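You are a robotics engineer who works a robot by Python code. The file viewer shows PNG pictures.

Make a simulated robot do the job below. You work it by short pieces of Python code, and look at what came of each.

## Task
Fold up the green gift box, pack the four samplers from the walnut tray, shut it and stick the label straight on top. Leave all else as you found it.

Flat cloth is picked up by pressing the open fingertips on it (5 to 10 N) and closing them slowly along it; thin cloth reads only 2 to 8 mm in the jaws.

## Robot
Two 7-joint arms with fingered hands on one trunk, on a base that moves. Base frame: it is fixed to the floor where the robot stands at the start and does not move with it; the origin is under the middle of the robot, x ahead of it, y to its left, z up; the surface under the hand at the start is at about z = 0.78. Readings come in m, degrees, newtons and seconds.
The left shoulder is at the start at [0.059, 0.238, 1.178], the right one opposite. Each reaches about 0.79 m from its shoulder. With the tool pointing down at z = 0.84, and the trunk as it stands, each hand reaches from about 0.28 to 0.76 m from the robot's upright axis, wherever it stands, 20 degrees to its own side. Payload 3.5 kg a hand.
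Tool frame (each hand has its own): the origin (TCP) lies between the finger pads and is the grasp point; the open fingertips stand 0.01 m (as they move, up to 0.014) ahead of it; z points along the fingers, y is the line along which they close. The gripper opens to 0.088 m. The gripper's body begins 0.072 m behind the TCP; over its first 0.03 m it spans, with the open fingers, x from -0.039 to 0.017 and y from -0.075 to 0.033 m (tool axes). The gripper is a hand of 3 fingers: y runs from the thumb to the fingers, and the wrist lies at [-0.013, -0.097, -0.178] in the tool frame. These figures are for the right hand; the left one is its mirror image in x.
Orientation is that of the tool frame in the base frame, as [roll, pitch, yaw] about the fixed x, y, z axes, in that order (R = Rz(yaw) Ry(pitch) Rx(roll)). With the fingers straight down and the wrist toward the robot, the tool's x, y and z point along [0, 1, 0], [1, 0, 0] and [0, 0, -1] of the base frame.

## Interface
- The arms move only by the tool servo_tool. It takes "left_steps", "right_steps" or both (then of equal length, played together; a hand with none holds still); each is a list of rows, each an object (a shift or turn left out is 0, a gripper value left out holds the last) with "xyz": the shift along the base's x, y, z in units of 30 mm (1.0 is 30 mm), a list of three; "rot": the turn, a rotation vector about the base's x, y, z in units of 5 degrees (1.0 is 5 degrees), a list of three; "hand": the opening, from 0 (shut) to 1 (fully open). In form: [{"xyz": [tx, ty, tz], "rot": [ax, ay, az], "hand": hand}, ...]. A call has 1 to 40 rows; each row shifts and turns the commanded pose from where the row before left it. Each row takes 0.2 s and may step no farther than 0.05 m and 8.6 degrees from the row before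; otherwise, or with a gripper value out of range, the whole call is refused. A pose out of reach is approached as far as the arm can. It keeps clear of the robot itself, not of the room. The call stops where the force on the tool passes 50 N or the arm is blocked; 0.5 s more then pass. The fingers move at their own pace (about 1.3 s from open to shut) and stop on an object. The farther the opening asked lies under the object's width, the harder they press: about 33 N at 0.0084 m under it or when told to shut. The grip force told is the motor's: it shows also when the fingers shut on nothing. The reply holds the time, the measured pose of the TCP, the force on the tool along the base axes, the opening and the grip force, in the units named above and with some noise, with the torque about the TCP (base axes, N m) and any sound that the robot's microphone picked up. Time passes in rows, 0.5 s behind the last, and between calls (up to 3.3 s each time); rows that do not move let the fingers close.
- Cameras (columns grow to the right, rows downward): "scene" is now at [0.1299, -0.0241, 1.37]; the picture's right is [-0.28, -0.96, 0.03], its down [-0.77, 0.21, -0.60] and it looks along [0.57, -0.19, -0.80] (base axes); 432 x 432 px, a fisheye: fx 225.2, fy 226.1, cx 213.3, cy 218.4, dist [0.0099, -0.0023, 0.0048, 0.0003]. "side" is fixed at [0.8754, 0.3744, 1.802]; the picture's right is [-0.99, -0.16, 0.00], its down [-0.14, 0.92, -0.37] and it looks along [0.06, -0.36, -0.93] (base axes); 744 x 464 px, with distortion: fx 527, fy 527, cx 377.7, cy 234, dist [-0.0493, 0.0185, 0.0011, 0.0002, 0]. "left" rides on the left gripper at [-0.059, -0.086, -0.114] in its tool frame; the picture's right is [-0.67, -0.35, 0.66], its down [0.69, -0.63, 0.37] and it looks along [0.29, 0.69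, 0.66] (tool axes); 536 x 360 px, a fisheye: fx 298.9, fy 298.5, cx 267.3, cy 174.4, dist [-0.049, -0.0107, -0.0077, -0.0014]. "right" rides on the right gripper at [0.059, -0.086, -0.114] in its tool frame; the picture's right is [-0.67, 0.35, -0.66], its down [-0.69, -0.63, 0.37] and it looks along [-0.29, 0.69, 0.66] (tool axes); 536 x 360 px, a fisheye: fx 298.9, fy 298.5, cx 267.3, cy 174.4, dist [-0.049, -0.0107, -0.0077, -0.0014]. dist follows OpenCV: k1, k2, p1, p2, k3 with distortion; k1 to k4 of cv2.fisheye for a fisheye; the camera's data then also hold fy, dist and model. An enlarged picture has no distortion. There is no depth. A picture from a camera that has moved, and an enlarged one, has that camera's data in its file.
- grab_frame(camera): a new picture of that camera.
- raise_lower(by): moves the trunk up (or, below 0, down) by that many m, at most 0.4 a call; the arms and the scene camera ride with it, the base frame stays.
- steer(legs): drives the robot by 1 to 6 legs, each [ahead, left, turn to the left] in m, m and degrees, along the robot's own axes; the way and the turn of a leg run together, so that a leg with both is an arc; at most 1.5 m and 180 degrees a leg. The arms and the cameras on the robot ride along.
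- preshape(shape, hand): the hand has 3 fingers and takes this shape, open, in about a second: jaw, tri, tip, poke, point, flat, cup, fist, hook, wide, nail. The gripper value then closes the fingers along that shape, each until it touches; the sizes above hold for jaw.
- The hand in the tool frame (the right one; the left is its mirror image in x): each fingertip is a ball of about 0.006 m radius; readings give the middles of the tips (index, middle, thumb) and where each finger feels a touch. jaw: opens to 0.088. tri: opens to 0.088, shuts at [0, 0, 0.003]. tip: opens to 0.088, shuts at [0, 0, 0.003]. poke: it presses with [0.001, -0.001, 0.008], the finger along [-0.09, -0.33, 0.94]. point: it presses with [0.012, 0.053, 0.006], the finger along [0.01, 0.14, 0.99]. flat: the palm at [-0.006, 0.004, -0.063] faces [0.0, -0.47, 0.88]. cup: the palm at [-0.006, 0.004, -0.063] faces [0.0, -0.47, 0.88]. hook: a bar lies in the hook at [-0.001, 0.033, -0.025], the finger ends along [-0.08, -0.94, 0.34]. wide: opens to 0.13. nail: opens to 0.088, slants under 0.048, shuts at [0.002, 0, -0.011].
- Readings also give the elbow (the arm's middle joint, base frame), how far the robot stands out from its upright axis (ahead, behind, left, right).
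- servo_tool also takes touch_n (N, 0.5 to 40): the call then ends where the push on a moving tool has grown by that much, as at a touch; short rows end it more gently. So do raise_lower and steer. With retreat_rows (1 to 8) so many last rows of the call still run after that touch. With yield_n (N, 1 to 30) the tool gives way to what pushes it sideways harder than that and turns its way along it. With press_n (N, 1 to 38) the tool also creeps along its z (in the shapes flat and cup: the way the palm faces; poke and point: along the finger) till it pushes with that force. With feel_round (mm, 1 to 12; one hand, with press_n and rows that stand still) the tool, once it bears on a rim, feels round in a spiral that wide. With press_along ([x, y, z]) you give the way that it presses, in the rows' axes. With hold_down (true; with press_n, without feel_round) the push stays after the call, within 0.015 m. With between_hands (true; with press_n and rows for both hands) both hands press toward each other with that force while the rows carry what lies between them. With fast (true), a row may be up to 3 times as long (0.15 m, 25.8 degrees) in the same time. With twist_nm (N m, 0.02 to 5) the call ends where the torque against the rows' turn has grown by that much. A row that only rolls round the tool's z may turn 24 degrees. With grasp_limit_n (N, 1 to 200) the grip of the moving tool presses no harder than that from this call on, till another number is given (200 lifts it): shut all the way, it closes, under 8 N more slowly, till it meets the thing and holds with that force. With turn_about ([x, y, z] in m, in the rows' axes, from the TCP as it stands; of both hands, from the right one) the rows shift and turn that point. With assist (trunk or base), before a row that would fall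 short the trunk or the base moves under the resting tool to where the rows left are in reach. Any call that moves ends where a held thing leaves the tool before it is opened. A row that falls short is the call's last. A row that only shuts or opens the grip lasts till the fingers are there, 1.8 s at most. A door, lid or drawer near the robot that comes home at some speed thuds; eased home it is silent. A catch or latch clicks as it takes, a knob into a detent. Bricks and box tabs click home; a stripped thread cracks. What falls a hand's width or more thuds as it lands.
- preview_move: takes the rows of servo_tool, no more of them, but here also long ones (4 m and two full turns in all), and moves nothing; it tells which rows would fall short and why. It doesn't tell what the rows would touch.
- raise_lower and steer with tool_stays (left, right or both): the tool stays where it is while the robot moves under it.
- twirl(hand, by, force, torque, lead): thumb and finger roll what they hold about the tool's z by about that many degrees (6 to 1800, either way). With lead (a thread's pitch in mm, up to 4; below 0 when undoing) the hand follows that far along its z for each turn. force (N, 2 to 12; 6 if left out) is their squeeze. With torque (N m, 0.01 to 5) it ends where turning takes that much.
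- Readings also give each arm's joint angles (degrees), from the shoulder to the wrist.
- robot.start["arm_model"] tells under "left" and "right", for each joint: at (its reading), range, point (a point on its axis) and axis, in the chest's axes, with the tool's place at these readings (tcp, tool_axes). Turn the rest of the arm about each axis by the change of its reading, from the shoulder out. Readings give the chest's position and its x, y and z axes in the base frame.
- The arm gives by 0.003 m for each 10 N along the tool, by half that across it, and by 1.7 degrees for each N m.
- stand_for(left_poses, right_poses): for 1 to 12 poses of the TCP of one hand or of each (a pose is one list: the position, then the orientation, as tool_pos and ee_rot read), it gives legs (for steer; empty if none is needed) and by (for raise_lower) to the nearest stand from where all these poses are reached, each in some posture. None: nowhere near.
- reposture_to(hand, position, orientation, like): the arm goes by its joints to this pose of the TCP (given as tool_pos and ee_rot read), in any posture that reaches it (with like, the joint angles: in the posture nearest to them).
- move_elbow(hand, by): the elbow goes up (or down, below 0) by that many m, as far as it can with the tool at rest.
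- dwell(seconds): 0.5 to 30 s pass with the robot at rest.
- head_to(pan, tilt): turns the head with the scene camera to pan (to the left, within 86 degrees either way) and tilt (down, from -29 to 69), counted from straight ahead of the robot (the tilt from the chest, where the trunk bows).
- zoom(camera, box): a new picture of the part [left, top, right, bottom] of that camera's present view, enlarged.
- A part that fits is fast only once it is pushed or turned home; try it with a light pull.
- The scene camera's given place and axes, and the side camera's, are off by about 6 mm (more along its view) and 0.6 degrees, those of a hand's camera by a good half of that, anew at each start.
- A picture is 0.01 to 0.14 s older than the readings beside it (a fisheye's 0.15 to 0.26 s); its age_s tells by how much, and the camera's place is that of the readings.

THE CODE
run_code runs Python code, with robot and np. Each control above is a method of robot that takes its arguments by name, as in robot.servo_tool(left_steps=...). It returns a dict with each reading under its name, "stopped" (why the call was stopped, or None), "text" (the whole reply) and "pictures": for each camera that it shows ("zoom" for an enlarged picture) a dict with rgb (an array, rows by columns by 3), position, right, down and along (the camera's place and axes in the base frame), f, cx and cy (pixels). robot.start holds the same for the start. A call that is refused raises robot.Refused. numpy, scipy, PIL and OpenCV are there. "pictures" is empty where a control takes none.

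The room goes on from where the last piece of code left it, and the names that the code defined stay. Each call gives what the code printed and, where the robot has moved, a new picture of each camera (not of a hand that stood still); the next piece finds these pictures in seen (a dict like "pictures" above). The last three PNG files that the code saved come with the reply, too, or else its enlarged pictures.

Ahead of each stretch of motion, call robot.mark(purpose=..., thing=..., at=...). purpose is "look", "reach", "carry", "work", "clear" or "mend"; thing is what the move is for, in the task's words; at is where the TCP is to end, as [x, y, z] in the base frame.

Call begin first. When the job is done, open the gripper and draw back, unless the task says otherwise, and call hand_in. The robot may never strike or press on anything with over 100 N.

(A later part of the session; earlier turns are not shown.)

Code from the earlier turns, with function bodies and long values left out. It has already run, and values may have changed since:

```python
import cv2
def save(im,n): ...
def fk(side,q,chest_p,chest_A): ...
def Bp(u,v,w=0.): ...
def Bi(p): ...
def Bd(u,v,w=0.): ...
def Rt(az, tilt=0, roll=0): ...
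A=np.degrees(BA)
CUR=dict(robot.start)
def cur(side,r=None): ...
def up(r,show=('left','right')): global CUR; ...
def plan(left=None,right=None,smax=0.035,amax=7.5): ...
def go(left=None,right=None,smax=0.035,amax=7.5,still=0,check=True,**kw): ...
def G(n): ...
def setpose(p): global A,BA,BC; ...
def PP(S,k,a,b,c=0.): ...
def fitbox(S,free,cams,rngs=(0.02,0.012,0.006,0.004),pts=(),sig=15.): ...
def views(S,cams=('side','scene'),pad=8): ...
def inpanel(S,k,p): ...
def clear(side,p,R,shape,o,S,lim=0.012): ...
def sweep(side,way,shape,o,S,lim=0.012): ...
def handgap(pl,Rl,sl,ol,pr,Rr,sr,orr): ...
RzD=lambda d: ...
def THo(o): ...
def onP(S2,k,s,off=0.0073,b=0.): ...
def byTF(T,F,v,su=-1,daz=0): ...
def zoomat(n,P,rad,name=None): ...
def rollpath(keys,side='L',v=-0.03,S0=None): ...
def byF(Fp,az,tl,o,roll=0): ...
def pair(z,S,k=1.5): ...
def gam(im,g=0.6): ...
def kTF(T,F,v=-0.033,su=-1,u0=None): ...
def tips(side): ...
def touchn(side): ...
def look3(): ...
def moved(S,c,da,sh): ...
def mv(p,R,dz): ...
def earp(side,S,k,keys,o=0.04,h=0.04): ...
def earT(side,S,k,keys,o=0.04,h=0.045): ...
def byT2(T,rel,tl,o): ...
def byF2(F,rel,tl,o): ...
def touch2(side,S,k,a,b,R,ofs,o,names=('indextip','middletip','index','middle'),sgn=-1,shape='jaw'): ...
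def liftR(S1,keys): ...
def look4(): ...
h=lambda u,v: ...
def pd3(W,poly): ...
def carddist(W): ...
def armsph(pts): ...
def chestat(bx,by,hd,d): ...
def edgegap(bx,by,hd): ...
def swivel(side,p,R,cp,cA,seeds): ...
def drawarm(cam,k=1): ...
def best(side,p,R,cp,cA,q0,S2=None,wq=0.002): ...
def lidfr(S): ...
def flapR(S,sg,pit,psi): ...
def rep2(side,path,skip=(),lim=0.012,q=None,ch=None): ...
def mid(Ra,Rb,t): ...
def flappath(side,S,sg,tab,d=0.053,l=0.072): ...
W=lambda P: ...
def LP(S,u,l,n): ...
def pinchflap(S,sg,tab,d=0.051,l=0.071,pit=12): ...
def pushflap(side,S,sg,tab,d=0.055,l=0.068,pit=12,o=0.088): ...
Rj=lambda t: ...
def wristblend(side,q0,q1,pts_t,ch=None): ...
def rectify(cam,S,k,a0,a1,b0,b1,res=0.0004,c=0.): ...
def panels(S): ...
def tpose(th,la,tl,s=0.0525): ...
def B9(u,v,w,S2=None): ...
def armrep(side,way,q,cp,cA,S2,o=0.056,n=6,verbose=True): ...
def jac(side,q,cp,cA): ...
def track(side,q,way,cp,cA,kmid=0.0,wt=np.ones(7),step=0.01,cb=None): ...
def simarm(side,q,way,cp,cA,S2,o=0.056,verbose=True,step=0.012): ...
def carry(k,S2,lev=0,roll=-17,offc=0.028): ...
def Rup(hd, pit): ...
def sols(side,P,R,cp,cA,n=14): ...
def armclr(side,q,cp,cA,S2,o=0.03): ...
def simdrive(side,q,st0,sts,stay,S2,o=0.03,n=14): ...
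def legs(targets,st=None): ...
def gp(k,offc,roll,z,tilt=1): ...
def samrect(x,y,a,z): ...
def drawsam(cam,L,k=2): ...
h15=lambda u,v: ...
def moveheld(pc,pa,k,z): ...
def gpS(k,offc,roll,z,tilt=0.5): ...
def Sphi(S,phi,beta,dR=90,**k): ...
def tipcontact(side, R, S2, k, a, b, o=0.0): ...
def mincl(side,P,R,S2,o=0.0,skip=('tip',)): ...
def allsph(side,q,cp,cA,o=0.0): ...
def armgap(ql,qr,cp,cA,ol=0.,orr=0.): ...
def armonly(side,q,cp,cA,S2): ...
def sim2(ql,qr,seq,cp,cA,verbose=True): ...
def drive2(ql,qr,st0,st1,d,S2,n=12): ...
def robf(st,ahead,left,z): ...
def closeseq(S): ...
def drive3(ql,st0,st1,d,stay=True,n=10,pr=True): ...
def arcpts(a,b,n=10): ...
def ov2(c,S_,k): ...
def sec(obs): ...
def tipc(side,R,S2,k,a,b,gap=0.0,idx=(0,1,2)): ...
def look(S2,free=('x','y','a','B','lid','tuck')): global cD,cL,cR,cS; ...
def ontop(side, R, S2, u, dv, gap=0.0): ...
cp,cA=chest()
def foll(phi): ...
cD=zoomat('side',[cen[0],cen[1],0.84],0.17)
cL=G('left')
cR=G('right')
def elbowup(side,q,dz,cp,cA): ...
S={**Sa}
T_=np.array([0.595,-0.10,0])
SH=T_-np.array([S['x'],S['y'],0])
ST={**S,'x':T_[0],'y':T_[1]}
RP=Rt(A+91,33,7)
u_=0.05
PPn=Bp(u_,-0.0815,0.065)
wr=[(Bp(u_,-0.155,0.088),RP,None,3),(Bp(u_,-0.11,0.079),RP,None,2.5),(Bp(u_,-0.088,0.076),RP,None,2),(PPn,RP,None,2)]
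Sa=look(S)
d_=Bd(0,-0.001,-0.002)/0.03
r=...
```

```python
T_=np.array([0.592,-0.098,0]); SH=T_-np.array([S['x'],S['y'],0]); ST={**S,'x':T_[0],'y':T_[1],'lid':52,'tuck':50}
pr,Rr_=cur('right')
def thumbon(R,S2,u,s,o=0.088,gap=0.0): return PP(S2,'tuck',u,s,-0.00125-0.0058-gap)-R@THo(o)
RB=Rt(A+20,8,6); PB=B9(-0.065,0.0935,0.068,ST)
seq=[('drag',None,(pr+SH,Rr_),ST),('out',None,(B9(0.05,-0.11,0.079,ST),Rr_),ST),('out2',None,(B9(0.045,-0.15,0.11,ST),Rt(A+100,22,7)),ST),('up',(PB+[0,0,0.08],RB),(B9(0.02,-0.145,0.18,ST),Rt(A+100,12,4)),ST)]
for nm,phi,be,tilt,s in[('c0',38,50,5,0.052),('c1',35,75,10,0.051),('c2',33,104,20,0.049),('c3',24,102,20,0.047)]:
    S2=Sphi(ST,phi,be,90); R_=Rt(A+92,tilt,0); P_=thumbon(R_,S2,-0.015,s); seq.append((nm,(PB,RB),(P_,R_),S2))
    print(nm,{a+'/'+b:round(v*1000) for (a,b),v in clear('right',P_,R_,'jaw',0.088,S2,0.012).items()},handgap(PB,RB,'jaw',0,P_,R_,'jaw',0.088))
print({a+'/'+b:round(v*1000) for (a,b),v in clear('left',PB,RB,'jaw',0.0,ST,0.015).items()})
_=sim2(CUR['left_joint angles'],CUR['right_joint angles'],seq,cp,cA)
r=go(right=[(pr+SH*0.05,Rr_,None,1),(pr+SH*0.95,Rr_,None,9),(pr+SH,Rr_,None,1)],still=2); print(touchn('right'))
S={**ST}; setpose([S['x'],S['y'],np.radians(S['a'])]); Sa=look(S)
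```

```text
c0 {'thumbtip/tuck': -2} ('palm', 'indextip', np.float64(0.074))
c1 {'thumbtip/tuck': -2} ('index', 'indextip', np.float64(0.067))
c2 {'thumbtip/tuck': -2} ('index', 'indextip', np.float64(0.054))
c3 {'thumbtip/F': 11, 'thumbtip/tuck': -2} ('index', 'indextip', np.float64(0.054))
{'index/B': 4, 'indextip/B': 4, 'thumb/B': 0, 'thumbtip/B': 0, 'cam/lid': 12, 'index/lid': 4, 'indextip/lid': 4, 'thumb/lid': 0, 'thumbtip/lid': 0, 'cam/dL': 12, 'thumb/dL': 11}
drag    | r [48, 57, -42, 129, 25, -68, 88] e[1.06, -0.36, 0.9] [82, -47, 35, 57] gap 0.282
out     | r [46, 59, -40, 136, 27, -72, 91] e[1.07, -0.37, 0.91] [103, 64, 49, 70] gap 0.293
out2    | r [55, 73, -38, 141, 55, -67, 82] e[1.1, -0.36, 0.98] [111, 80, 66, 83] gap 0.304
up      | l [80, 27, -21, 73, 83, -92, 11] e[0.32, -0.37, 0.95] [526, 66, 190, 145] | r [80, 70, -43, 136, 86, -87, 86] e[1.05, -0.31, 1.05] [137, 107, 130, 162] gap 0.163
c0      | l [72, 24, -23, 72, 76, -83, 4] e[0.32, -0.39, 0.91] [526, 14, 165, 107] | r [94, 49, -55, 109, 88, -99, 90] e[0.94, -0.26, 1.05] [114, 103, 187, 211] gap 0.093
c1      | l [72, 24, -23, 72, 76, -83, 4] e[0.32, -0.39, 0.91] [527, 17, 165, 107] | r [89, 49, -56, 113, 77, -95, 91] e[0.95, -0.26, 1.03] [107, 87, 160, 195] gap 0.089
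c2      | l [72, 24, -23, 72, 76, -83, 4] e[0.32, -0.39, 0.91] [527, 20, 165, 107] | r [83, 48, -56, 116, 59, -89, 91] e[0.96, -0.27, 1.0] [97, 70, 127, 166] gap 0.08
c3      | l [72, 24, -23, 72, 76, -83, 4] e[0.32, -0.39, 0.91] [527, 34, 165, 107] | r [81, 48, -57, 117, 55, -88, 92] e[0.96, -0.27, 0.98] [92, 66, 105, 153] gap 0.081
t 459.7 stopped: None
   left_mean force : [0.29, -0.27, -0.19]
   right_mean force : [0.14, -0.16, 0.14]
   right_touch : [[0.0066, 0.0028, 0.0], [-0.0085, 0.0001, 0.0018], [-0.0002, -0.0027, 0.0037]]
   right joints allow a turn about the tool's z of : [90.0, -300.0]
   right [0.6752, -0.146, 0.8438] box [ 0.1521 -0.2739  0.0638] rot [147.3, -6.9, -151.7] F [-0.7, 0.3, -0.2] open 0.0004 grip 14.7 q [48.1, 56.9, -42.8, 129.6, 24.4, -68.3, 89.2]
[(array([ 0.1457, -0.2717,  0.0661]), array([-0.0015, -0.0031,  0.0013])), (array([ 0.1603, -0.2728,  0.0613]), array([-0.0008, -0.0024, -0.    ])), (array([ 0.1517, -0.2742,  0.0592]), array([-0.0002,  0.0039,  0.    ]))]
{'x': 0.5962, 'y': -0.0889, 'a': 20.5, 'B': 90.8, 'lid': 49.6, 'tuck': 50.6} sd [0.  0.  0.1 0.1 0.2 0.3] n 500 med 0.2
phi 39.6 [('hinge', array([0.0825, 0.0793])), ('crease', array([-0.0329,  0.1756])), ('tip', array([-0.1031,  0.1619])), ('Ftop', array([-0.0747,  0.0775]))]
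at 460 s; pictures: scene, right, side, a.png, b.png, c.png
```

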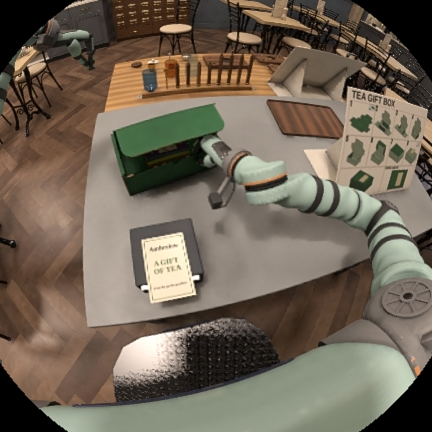

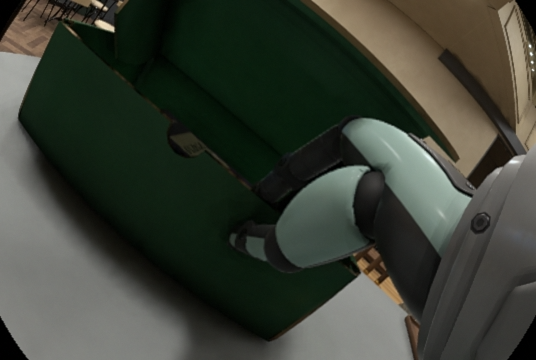

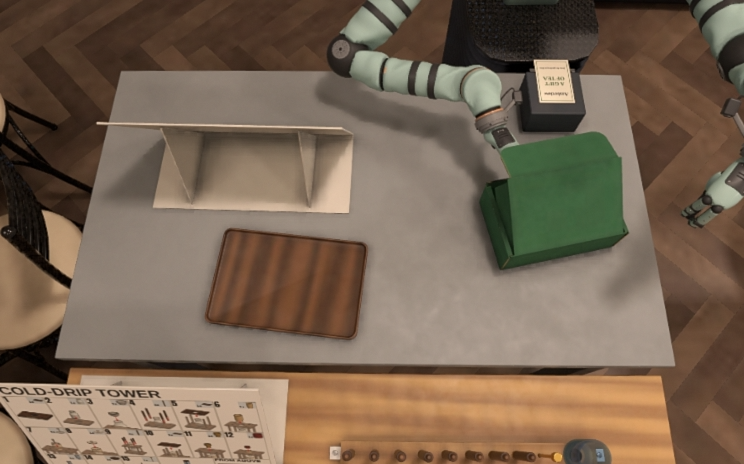

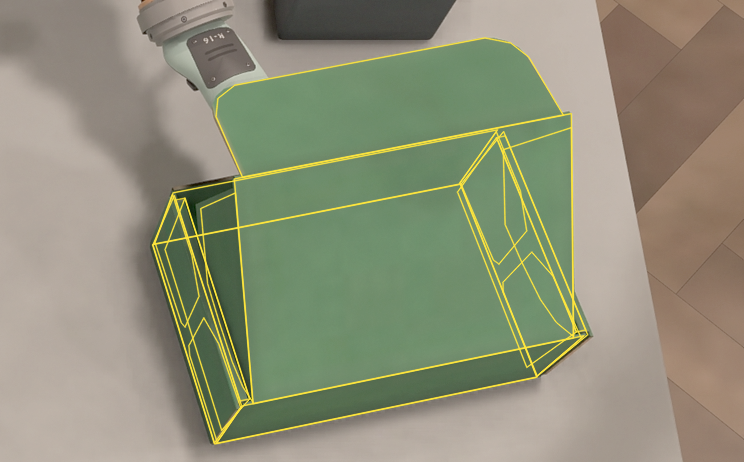

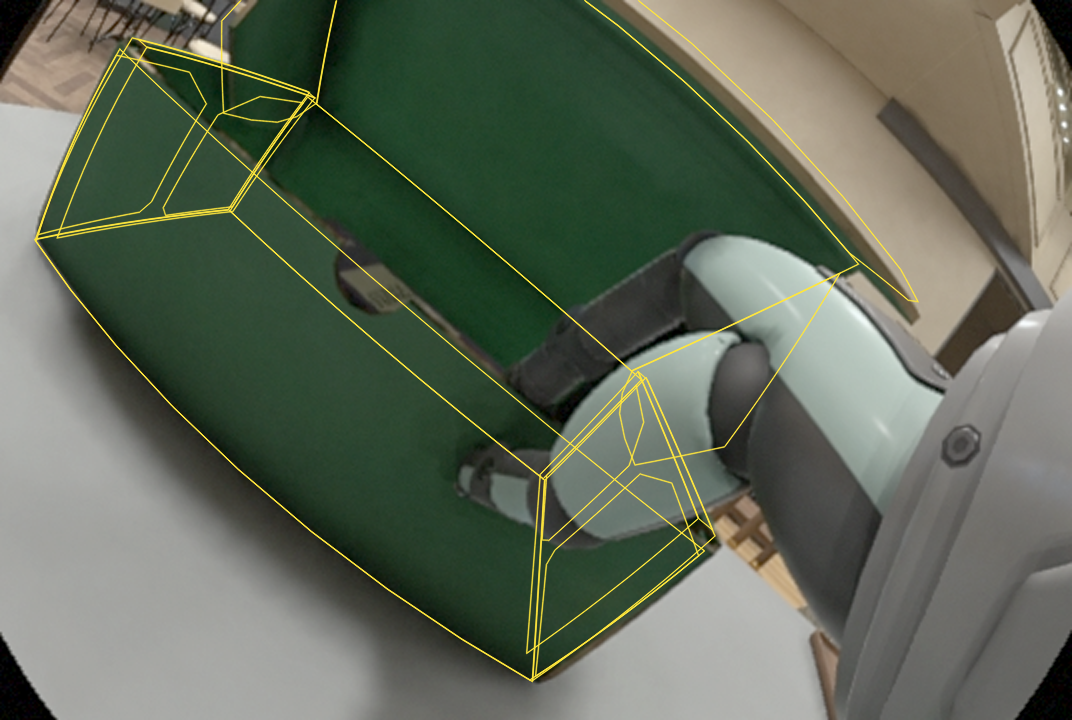

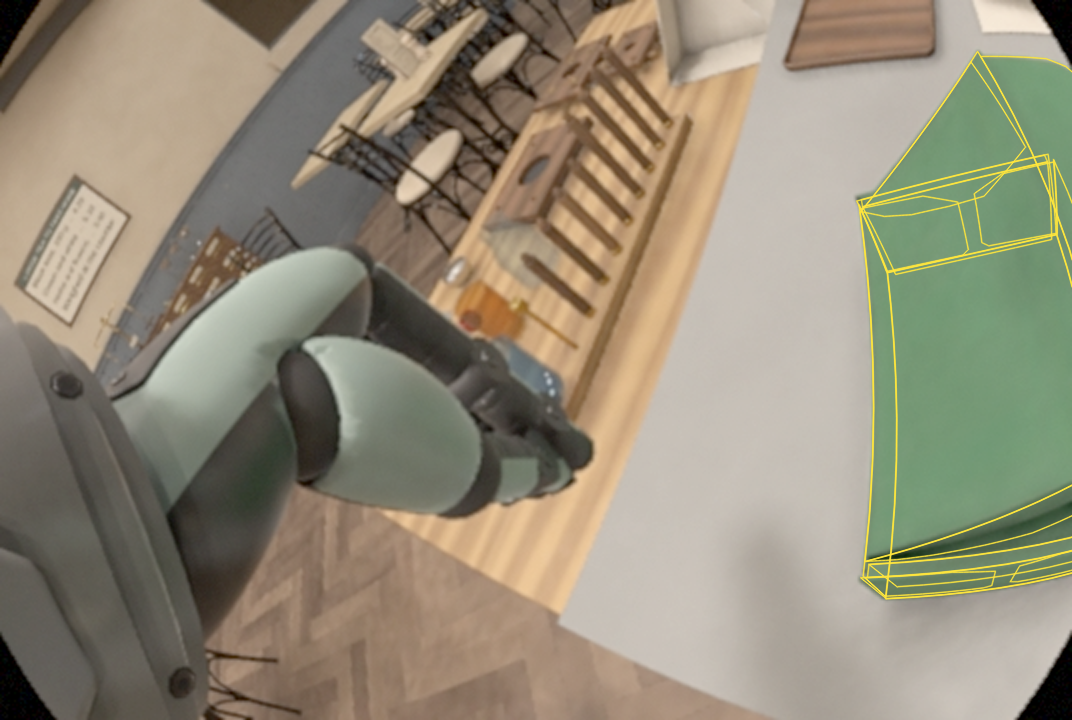

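```python
S={**Sa}; setpose([S['x'],S['y'],np.radians(S['a'])]); pr,Rr_=cur('right'); pl,Rl=cur('left'); print(Bi(pr),Bi(pl),CUR['left_fingertips'])
for az,tilt,roll,u_ in[(25,10,8,-0.07),(30,14,10,-0.07),(20,15,14,-0.075),(35,18,5,-0.07),(10,15,18,-0.075)]:
    RB=Rt(A+az,tilt,roll)
    for vv in np.arange(0.085,0.11,0.001):
        PB=Bp(u_,vv,0.07); c_=clear('left',PB,RB,'jaw',0.0,Sphi(S,34,60),0.015)
        if min([v for (a,b),v in c_.items() if a!='cam'])>0.0: break
    q_=track('left',CUR['left_joint angles'],[(PB,RB)],cp,cA,step=0.02)[-1]
    print(az,tilt,roll,round(vv,3),q_.round(0),round(np.linalg.norm(fk('left',q_,cp,cA)[0]-PB),4),{a+'/'+b:round(v*1000) for (a,b),v in clear('left',PB,RB,'jaw',0.0,S,0.015).items()})
```

```text
[ 0.0540071  -0.08120128  0.0638    ] [-0.12323871  0.11746246  0.2605    ] [[-0.0041, 0.0001, 0.0027], [0.01, 0.0031, 0.004], [0.0019, 0.0001, 0.0025]]
25 10 8 0.093 [ 74.  22. -22.  67.  75. -79.  -3.] 0.0 {'index/B': 5, 'indextip/B': 5, 'thumb/B': 0, 'thumbtip/B': 0, 'cam/lid': 7, 'index/lid': 5, 'indextip/lid': 5, 'thumb/lid': 0, 'thumbtip/lid': 0, 'cam/dL': 7, 'thumb/dL': 8, 'thumb/sL': 14, 'thumb/iL': 14}
30 14 10 0.096 [ 71.  23. -23.  72.  68. -73.   1.] 0.0 {'index/B': 8, 'indextip/B': 8, 'thumb/B': 0, 'thumbtip/B': 0, 'cam/lid': 4, 'index/lid': 8, 'indextip/lid': 8, 'thumb/lid': 0, 'thumbtip/lid': 0, 'cam/dL': 3, 'thumb/dL': 3, 'thumb/sL': 12, 'thumb/iL': 12}
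20 15 14 0.095 [ 70.  23. -20.  71.  76. -74. -15.] 0.0 {'index/B': 4, 'indextip/B': 4, 'thumb/B': 1, 'thumbtip/B': 1, 'thumb/eBL': 15, 'index/lid': 4, 'indextip/lid': 4, 'thumb/lid': 1, 'thumbtip/lid': 1, 'thumb/dL': 4, 'thumbtip/dL': 13, 'thumb/oL': 10, 'thumb/sL': 7, 'thumb/iL': 7}
35 18 5 0.097 [ 69.  23. -22.  74.  66. -69.   6.] 0.0 {'index/B': 11, 'indextip/B': 10, 'thumb/B': 0, 'thumbtip/B': 0, 'cam/lid': 4, 'index/lid': 11, 'indextip/lid': 11, 'thumb/lid': 0, 'thumbtip/lid': 0, 'cam/dL': 2, 'thumb/dL': 1, 'thumb/oL': 13, 'thumb/sL': 9, 'thumb/iL': 9}
10 15 18 0.094 [ 71.  22. -17.  67.  83. -77. -30.] 0.0 {'index/B': 1, 'indextip/B': 1, 'middle/B': 14, 'middletip/B': 14, 'thumb/B': 1, 'thumbtip/B': 1, 'thumb/eBL': 13, 'index/lid': 1, 'indextip/lid': 1, 'middle/lid': 14, 'middletip/lid': 14, 'thumb/lid': 1, 'thumbtip/lid': 1, 'thumb/dL': 5, 'thumbtip/dL': 12, 'thumb/oL': 8, 'thumb/sL': 7, 'thumb/iL': 7}
at 460 s; pictures: none, as the robot has not moved
```

```python
RB=Rt(A+20,12,10); UB=-0.076
for vv in np.arange(0.085,0.11,0.0005):
    PB=Bp(UB,vv,0.07); c_=clear('left',PB,RB,'jaw',0.0,Sphi(S,34,60),0.015)
    if min([v for (a,b),v in c_.items() if a!='cam'])>0.0: break
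print(vv,{a+'/'+b:round(v*1000) for (a,b),v in clear('left',PB,RB,'jaw',0.0,S,0.015).items()})
UT=-0.028; R0_=Rt(A+92,5,0); P0=thumbon(R0_,S,UT,0.053,gap=0.006); o=0.04/0.088; print(Bi(P0))
wr=[(Bp(0.054,-0.088,0.077),Rr_,o,1.5),(Bp(0.054,-0.112,0.083),Rr_,o,1.5),(Bp(0.048,-0.15,0.11),Rt(A+102,23,7),o,2.5),(Bp(0.03,-0.158,0.165),Rt(A+102,13,4),o,2.5),(Bp(0.005,-0.125,0.198),Rt(A+97,7,2),1.0,2.5),(Bp(-0.02,-0.07,0.197),R0_,1.0,3),(P0,R0_,1.0,3)]
wl=[(Bp(-0.1,0.112,0.19),mid(Rl,RB,0.6),None,5),(Bp(UB,vv+0.008,0.11),RB,None,5),(Bp(UB,vv+0.003,0.075),RB,None,3.5),(PB,RB,None,3)]
sweep('right',wr[:5],'jaw',0.04,S,0.012); sweep('left',wl,'jaw',0.0,S,0.012)
for w_ in wr[4:]: print({a+'/'+b:round(v*1000) for (a,b),v in clear('right',w_[0],w_[1],'jaw',0.088,S,0.015).items()})
_=sim2(CUR['left_joint angles'],CUR['right_joint angles'],[('w',wl[min(i//2,3)][:2],w_[:2],S) for i,w_ in enumerate(wr)],cp,cA)
st_=plan(wl,wr); print(robot.preview_move(**st_)['text'][:120])
```

```text
0.09300000000000001 {'index/B': 4, 'indextip/B': 4, 'thumb/B': 0, 'thumbtip/B': 0, 'index/lid': 4, 'indextip/lid': 4, 'thumb/lid': 0, 'thumbtip/lid': 0, 'thumb/dL': 6, 'thumbtip/dL': 12, 'thumb/oL': 12, 'thumb/sL': 8, 'thumbtip/sL': 15, 'thumb/iL': 8, 'thumbtip/iL': 15}
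[-0.02973377 -0.04428172  0.18414609]
right {'palm/tuck': (5, np.float64(1.1)), 'indextip/F': (7, np.float64(1.6)), 'middletip/F': (6, np.float64(1.6)), 'index/tuck': (5, np.float64(3.2)), 'middle/tuck': (2, np.float64(3.3)), 'middletip/tuck': (8, np.float64(3.5)), 'indextip/tuck': (10, np.float64(3.5))}
left {'indextip/B': (4, np.float64(4.0)), 'thumbtip/B': (0, np.float64(4.0)), 'indextip/lid': (4, np.float64(4.0)), 'thumbtip/lid': (0, np.float64(4.0)), 'thumb/B': (0, np.float64(4.0)), 'thumb/lid': (0, np.float64(4.0)), 'index/B': (4, np.float64(4.0)), 'index/lid': (4, np.float64(4.0)), 'thumb/dL': (6, np.float64(4.0)), 'thumb/sL': (8, np.float64(4.0)), 'thumb/iL': (8, np.float64(4.0)), 'thumb/oL': (12, np.float64(4.0))}
{}
{}
{'thumbtip/tuck': 5}
w       | l [87, 28, -17, 62, 87, -92, 4] e[0.32, -0.36, 0.99] [556, 110, 202, 175] | r [49, 58, -42, 131, 27, -70, 90] e[1.06, -0.36, 0.91] [99, 51, 46, 72] gap 0.231
w       | l [87, 28, -17, 62, 87, -92, 4] e[0.32, -0.36, 0.99] [556, 110, 202, 175] | r [47, 60, -41, 137, 28, -74, 92] e[1.07, -0.37, 0.91] [105, 65, 56, 76] gap 0.248
w       | l [78, 24, -19, 65, 81, -82, -10] e[0.33, -0.37, 0.94] [543, 38, 173, 124] | r [55, 68, -38, 143, 52, -79, 91] e[1.08, -0.35, 0.96] [113, 80, 68, 86] gap 0.21
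w       | l [78, 24, -19, 65, 81, -82, -10] e[0.33, -0.37, 0.94] [543, 38, 173, 124] | r [76, 67, -41, 140, 82, -96, 96] e[1.05, -0.31, 1.02] [129, 107, 118, 139] gap 0.188
w       | l [74, 23, -19, 66, 79, -79, -12] e[0.33, -0.38, 0.92] [543, 26, 164, 106] | r [92, 58, -48, 127, 95, -108, 103] e[0.99, -0.28, 1.06] [120, 134, 180, 199] gap 0.156
w       | l [74, 23, -19, 66, 79, -79, -12] e[0.33, -0.38, 0.92] [544, 26, 164, 106] | r [97, 48, -54, 112, 94, -111, 104] e[0.93, -0.26, 1.06] [120, 126, 211, 219] gap 0.116
w       | l [73, 23, -20, 67, 79, -78, -12] e[0.33, -0.39, 0.91] [543, 26, 163, 103] | r [96, 44, -54, 106, 89, -109, 99] e[0.91, -0.26, 1.05] [127, 109, 207, 216] gap 0.091
every row is in reach
left fingertips at the last pose, as now bent (base frame): [[0.495, -0.032, 0.847], [0.488, -0.01
at 462 s; pictures: scene, side
```

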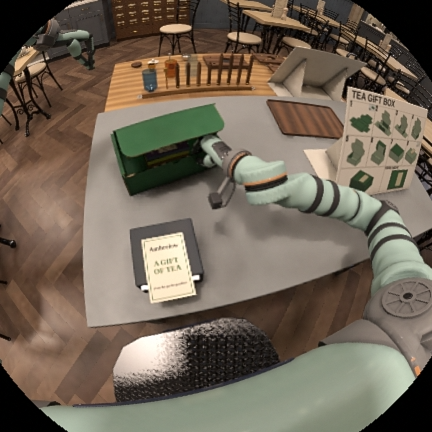

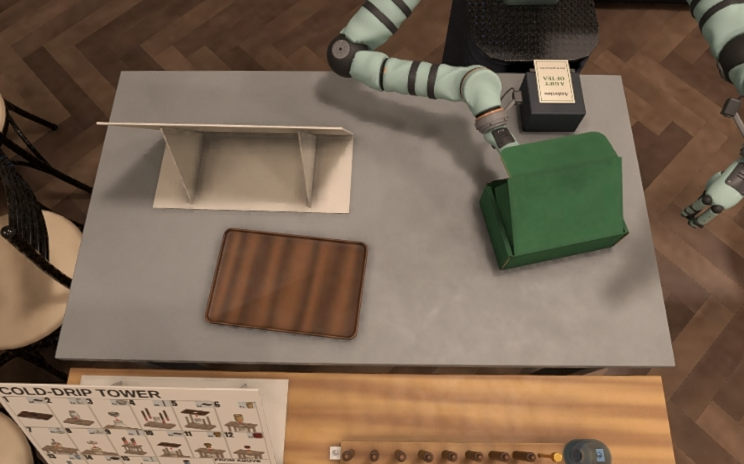

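```python
wr=[(Bp(0.054,-0.088,0.077),Rr_,o,1.5),(Bp(0.054,-0.113,0.082),Rr_,o,1.5),(Bp(0.045,-0.158,0.103),Rt(A+96,21,6),o,2.5),(Bp(0.025,-0.168,0.16),Rt(A+96,9,3),o,2.5),(Bp(0.008,-0.14,0.196),Rt(A+95,6,2),o,2),(Bp(-0.02,-0.075,0.2),R0_,1.0,3.5),(P0,R0_,1.0,3)]
sweep('right',wr[:6],'jaw',0.04,S,0.012)
_=sim2(CUR['left_joint angles'],CUR['right_joint angles'],[('w',None,w_[:2],S) for i,w_ in enumerate(wr[:5])],cp,cA)
st_=plan(wl,wr); t=robot.preview_move(**st_)['text']; assert 'every row is in reach' in t, t
st_['left_steps']=[{}]+st_['left_steps']+[{},{}]; st_['right_steps']=[{'hand':o}]+st_['right_steps']+[{},{}]
robot.mark(purpose='reach',thing='tuck of the lid (right thumb), back of the box (left hand)',at=[float(v) for v in P0])
r=up(robot.servo_tool(**st_)); print(tips('right'),tips('left'),r.get('left_touch'),r.get('right_touch'))
Sa=look(S)
```

```text
right {'indextip/F': (6, np.float64(1.6)), 'palm/tuck': (5, np.float64(1.1)), 'middletip/F': (5, np.float64(1.6)), 'index/tuck': (11, np.float64(3.3)), 'middle/tuck': (10, np.float64(3.3))}
w       | r [49, 58, -42, 131, 27, -70, 90] e[1.06, -0.36, 0.91] [99, 51, 46, 72] gap 0.277
w       | r [47, 60, -41, 137, 28, -74, 92] e[1.07, -0.37, 0.91] [105, 65, 55, 76] gap 0.292
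w       | r [55, 62, -39, 144, 55, -95, 99] e[1.06, -0.35, 0.94] [113, 82, 65, 82] ERR0.004 gap 0.304
w       | r [77, 61, -41, 140, 90, -113, 109] e[1.02, -0.3, 1.01] [110, 111, 108, 116] gap 0.262
w       | r [88, 56, -44, 130, 99, -117, 109] e[0.99, -0.27, 1.04] [110, 140, 184, 190] gap 0.216
t 470.2 stopped: None
   left_mean force : [-0.32, 0.01, 0.38]
   right_mean force : [-0.16, 0.02, 0.08]
   left joints allow a turn about the tool's z of : [40.0, -80.0]
   right joints allow a turn about the tool's z of : [90.0, -130.0]
   left [0.4919, -0.0281, 0.8509] box [-0.0764  0.0934  0.0709] rot [167.9, -9.9, 130.6] F [0.4, 0.2, -0.3] open 0.0 grip 24.7 q [72.0, 22.6, -18.4, 69.5, 78.3, -80.3, -10.2]
   right [0.5852, -0.1418, 0.9621] box [-0.0288 -0.0457  0.1821] rot [174.6, 0.0, -157.2] F [0.0, 0.1, 0.7] open 0.0857 grip 0.1 q [82.4, 29.8, -33.0, 106.4, 86.4, -132.5, 99.2]
[[-0.036   0.0033  0.1854]
 [-0.0218  0.0047  0.1835]
 [-0.0266 -0.0944  0.1771]] [[-0.0745  0.0903  0.0676]
 [-0.0763  0.1045  0.0694]
 [-0.0766  0.0958  0.0688]] None None
{'x': 0.5968, 'y': -0.0886, 'a': 20.1, 'B': 89.8, 'lid': 50.8, 'tuck': 48.6} sd [0.  0.  0.1 0.2 0.2 0.4] n 423 med 0.53
phi 39.3 [('hinge', array([0.0782, 0.0793])), ('crease', array([-0.0386,  0.175 ])), ('tip', array([-0.1096,  0.1634])), ('Ftop', array([-0.0815,  0.0775]))]
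at 471 s; pictures: scene, right, left, side, a.png, b.png, c.png
```

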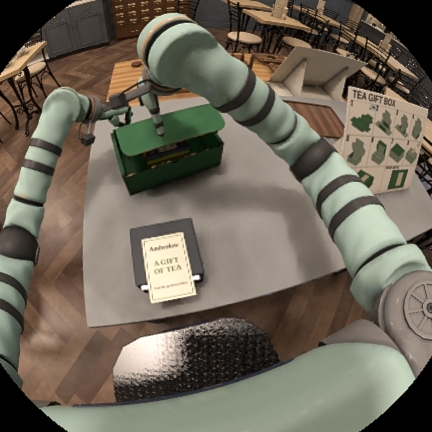

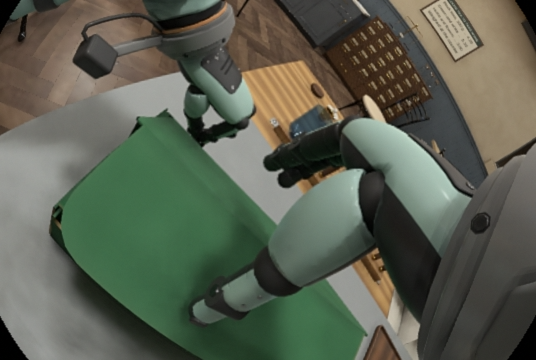

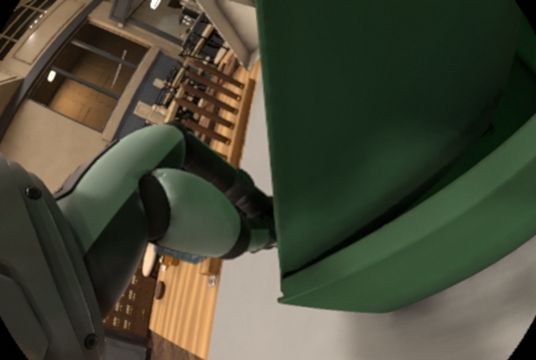

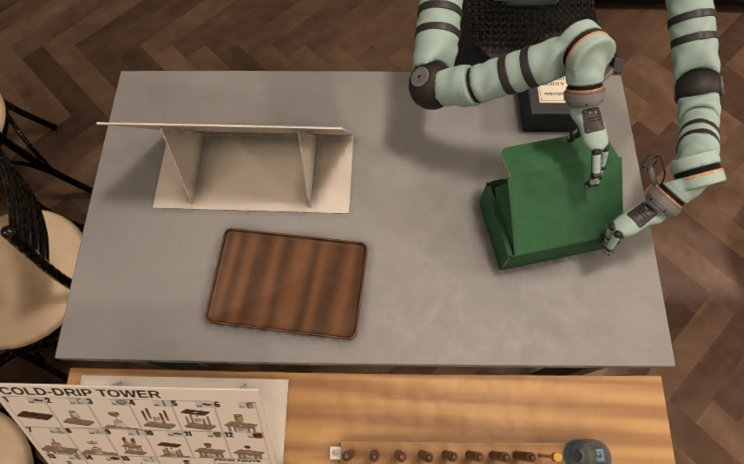

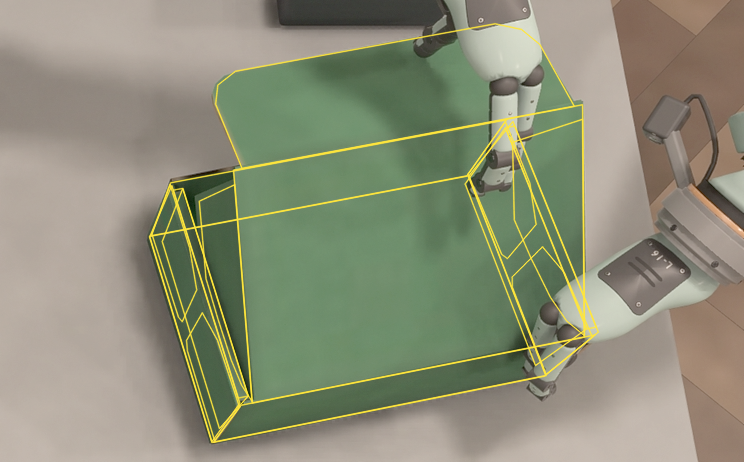

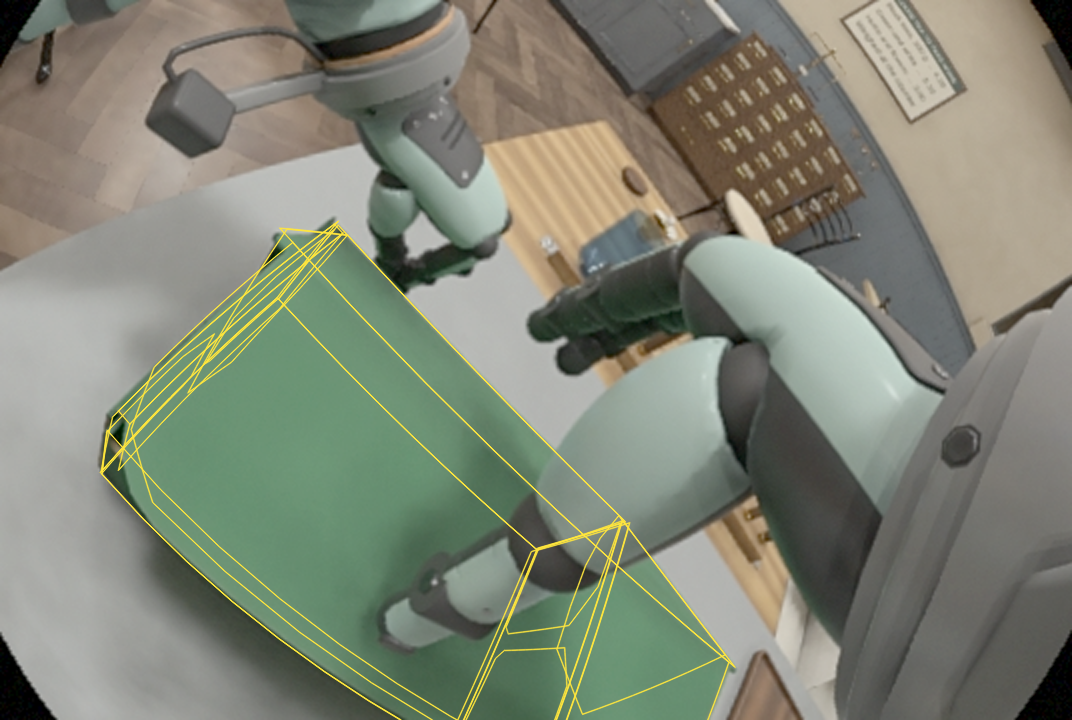

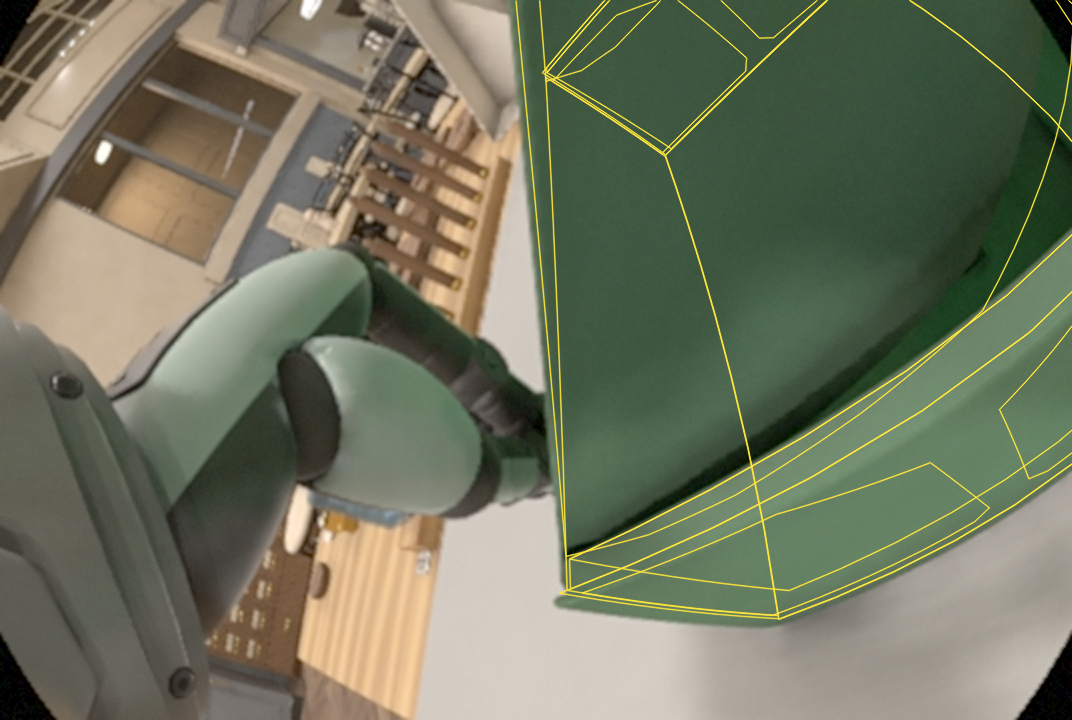

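```python
S={**S,'x':0.5965,'y':-0.0888,'a':20.3,'B':90}; setpose([S['x'],S['y'],np.radians(S['a'])])
pl,Rl=cur('left'); pr,Rr_=cur('right'); TH=np.array(CUR['right_fingertips'][2])
def thumbon(R,S2,u,s,gap=0.0): return PP(S2,'tuck',u,s,-0.00125-0.0055-gap)-R@TH
wr=[]
for phi,be,tilt,s,n in[(39,49,5,0.0545,1.5),(37,58,6,0.0535,2.5),(35.5,68,8,0.0525,2.5),(34.5,79,11,0.0515,2.5)]:
    S2=Sphi(S,phi,be,90); R_=Rt(A+92,tilt,0); wr.append((thumbon(R_,S2,UT,s),R_,None,n)); print(Bi(wr[-1][0]+R_@TH).round(4))
wl=[(pl+Bd(0,-0.003,0),Rl,None,2),(pl+Bd(0,-0.003,0),Rl,None,7)]
_=sim2(CUR['left_joint angles'],CUR['right_joint angles'],[('w',None,w_[:2],S2) for w_ in wr[-1:]],cp,cA)
robot.mark(purpose='work',thing='tuck of the lid (bend it in)',at=[float(v) for v in wr[-1][0]])
r=go(left=wl,right=wr,still=2)
Sa=look(S2); print(RzD(-A)@np.array(r['left_mean force']),RzD(-A)@np.array(r['right_mean force']),r.get('left_touch'),r.get('right_touch'),inpanel(Sa,'tuck',cur('right')[0]+cur('right')[1]@np.array(CUR['right_fingertips'][2])))
```

```text
[-0.028  -0.0942  0.1715]
[-0.028  -0.095   0.1573]
[-0.028  -0.0928  0.1445]
[-0.028  -0.0879  0.1335]
w       | r [74, 28, -35, 110, 69, -122, 92] e[0.88, -0.28, 0.92] [126, 83, 139, 92] gap 0.081
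t 473.6 stopped: None
   left_mean force : [-1.2, 1.55, -0.09]
   left_touch : [[-0.0099, 0.0025, -0.0111], None, None]
   right_mean force : [1.27, -1.93, 0.83]
   right_touch : [None, None, [-0.0008, -0.0486, 0.0052]]
   left joints allow a turn about the tool's z of : [40.0, -80.0]
   right joints allow a turn about the tool's z of : [30.0, -150.0]
   left [0.4922, -0.0321, 0.851] box [-0.0782  0.0894  0.071 ] rot [168.0, -9.9, 130.6] F [-2.0, 1.1, -0.2] open 0.0 grip 11.0 q [71.6, 22.6, -18.6, 70.3, 78.1, -80.4, -9.6]
   right [0.5808, -0.1367, 0.9243] box [-0.0313 -0.0395  0.1443] rot [169.2, 0.0, -157.6] F [1.0, -2.6, -0.3] open 0.0857 grip 0.1 q [75.4, 29.1, -35.2, 110.2, 70.8, -123.1, 93.4]
{'x': 0.5965, 'y': -0.0888, 'a': 20.4, 'B': 89.0, 'lid': 57.1, 'tuck': 72.9} sd [0.  0.  0.1 0.1 0.2 0.3] n 471 med 0.24
phi 33.9 [('hinge', array([0.0794, 0.0793])), ('crease', array([-0.0459,  0.1635])), ('tip', array([-0.1019,  0.1182])), ('Ftop', array([-0.0815,  0.0775]))]
[-0.58771646  1.87005063 -0.09      ] [ 0.52153314 -2.25073392  0.83      ] [[-0.0099, 0.0025, -0.0111], None, None] [None, None, [-0.0008, -0.0486, 0.0052]] [-0.02948514  0.05341457 -0.0040284 ]
at 474 s; pictures: scene, right, side, a.png, b.png, c.png
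```

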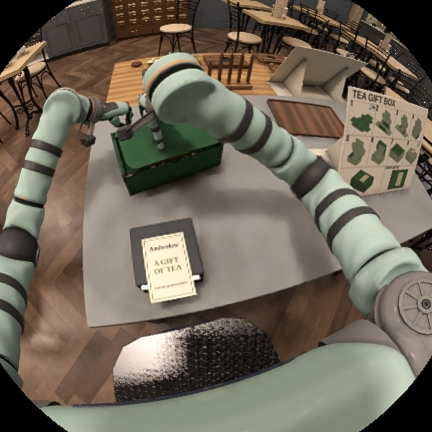

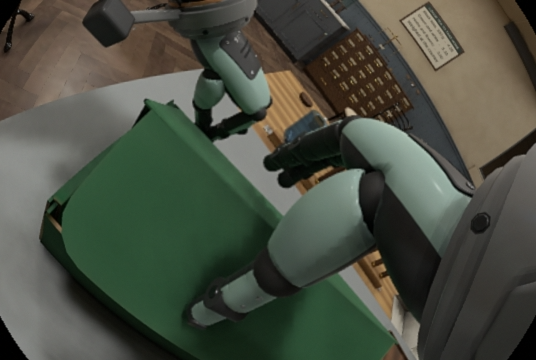

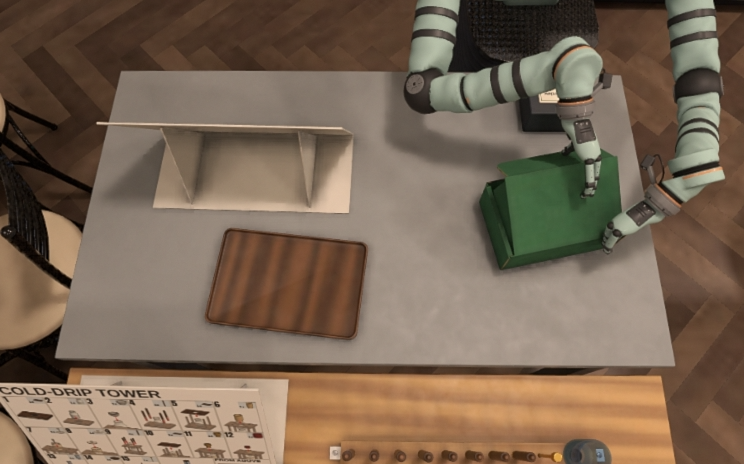

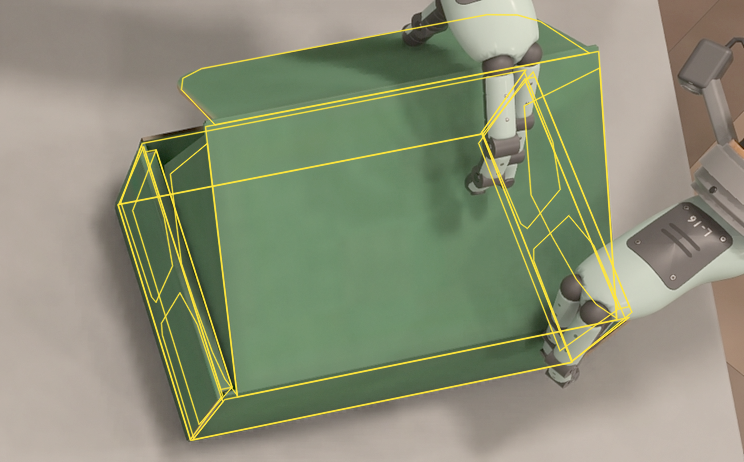

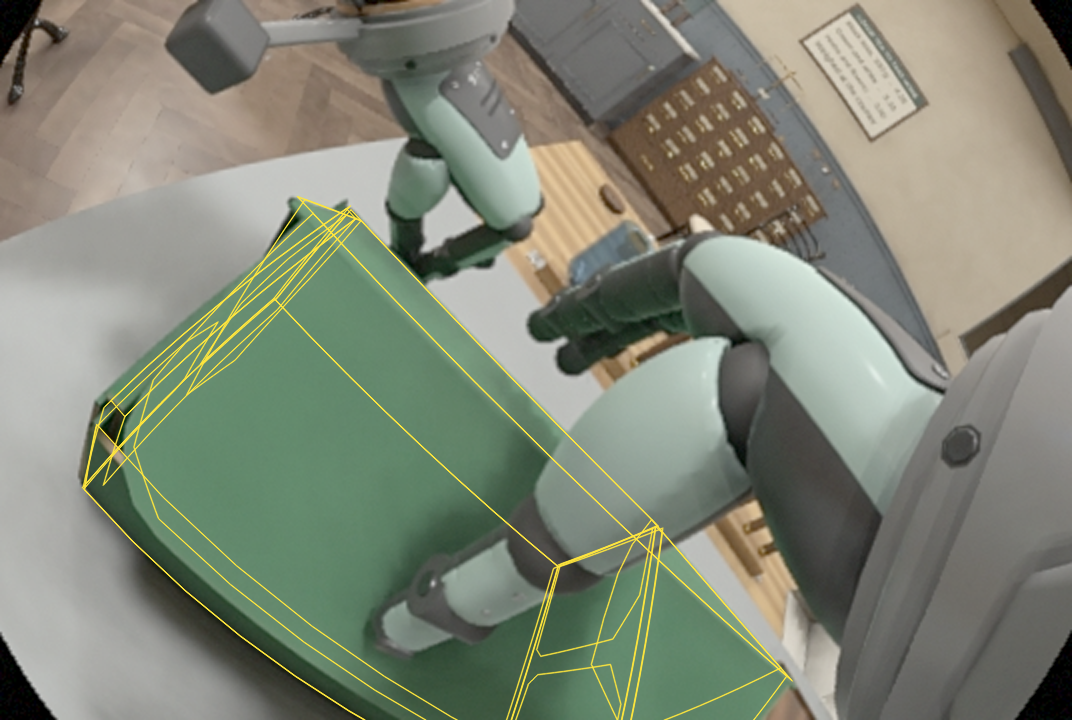

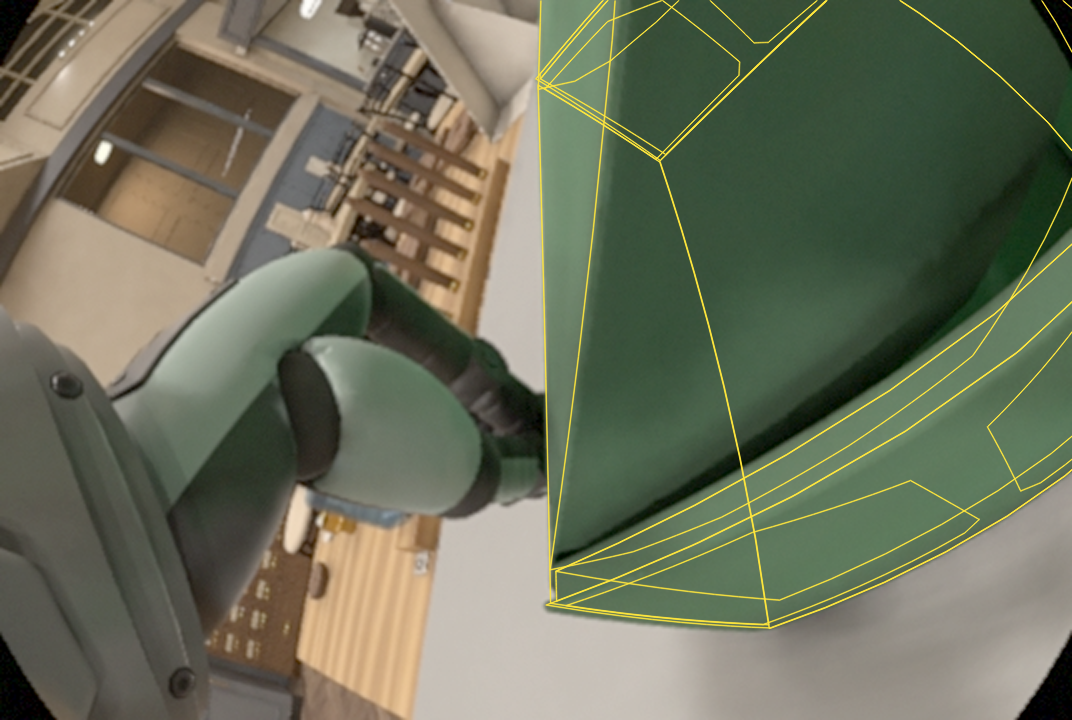

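```python
S={**S,'B':89}; wr=[]
for phi,be,tilt,s,n in[(34,88,14,0.0515,2.5),(34,97,17,0.0505,2.5),(34,105,20,0.050,2.5)]:
    S2=Sphi(S,phi,be,90); R_=Rt(A+92,tilt,0); wr.append((thumbon(R_,S2,-0.03,s),R_,None,n)); print(Bi(wr[-1][0]+R_@TH).round(4),{a+'/'+b:round(v*1000) for (a,b),v in clear('right',wr[-1][0],R_,'jaw',0.088,S2,0.015).items()})
print(tips('right'),Bi(PP(S2,'tuck',0,0.072)))
r=go(right=wr,still=2)
Sa=look(S2); print(RzD(-A)@np.array(r['left_mean force']),RzD(-A)@np.array(r['right_mean force']),touchn('left'),touchn('right'),tips('right'),CUR['right_elbow'])
save(cv2.resize(gam(zoomat('scene',Bp(0.06,-0.08,0.09),0.075)['rgb'],0.6),None,fx=2,fy=2,interpolation=cv2.INTER_CUBIC),'c.png')
```

```text
[-0.03   -0.0815  0.126 ] {'indextip/lid': 12, 'middletip/lid': 12, 'thumbtip/tuck': -2}
[-0.03   -0.0748  0.1218] {'thumbtip/tuck': -2}
[-0.03   -0.0685  0.1186] {'thumbtip/tuck': -2}
[[-0.0383  0.0091  0.1522]
 [-0.0242  0.0106  0.1504]
 [-0.0294 -0.09    0.133 ]] [ 4.85722573e-17 -6.92555667e-02  9.56488351e-02]
t 475.7 stopped: None
   left_mean force : [-1.51, 1.65, 0.01]
   left_touch : [[-0.0097, 0.0039, -0.011], None, None]
   right_mean force : [2.02, -2.62, 1.06]
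   right_touch : [None, None, [0.0001, -0.0463, 0.0038]]
   right joints allow a turn about the tool's z of : [70.0, -300.0]
   right [0.5743, -0.1216, 0.9168] box [-0.0322 -0.0231  0.1368] rot [160.0, 0.0, -157.6] F [1.6, -3.0, 0.7] open 0.0777 grip 0.0 q [71.8, 30.0, -38.1, 112.1, 54.5, -110.8, 88.2]
{'x': 0.5961, 'y': -0.0886, 'a': 20.2, 'B': 90.6, 'lid': 55.3, 'tuck': 108.7} sd [0.  0.  0.1 0.2 0.2 2. ] n 461 med 0.6
phi 34.1 [('hinge', array([0.0775, 0.0793])), ('crease', array([-0.0475,  0.1639])), ('tip', array([-0.0666,  0.0945])), ('Ftop', array([-0.0811,  0.0775]))]
[-0.84376847  2.07138958  0.01      ] [ 0.98556424 -3.15807902  1.06      ] [(array([-0.0726,  0.0791,  0.0808]), array([ 0.0036, -0.0072,  0.013 ])), None, None] [None, None, (array([-0.0308, -0.0652,  0.1174]), array([-0.0007,  0.0034, -0.0017]))] [[-0.0391  0.0236  0.1524]
 [-0.025   0.0253  0.1508]
 [-0.03   -0.0686  0.1191]] [0.894, -0.286, 0.9141]
at 479 s; pictures: scene, right, side, a.png, b.png, c.png
```

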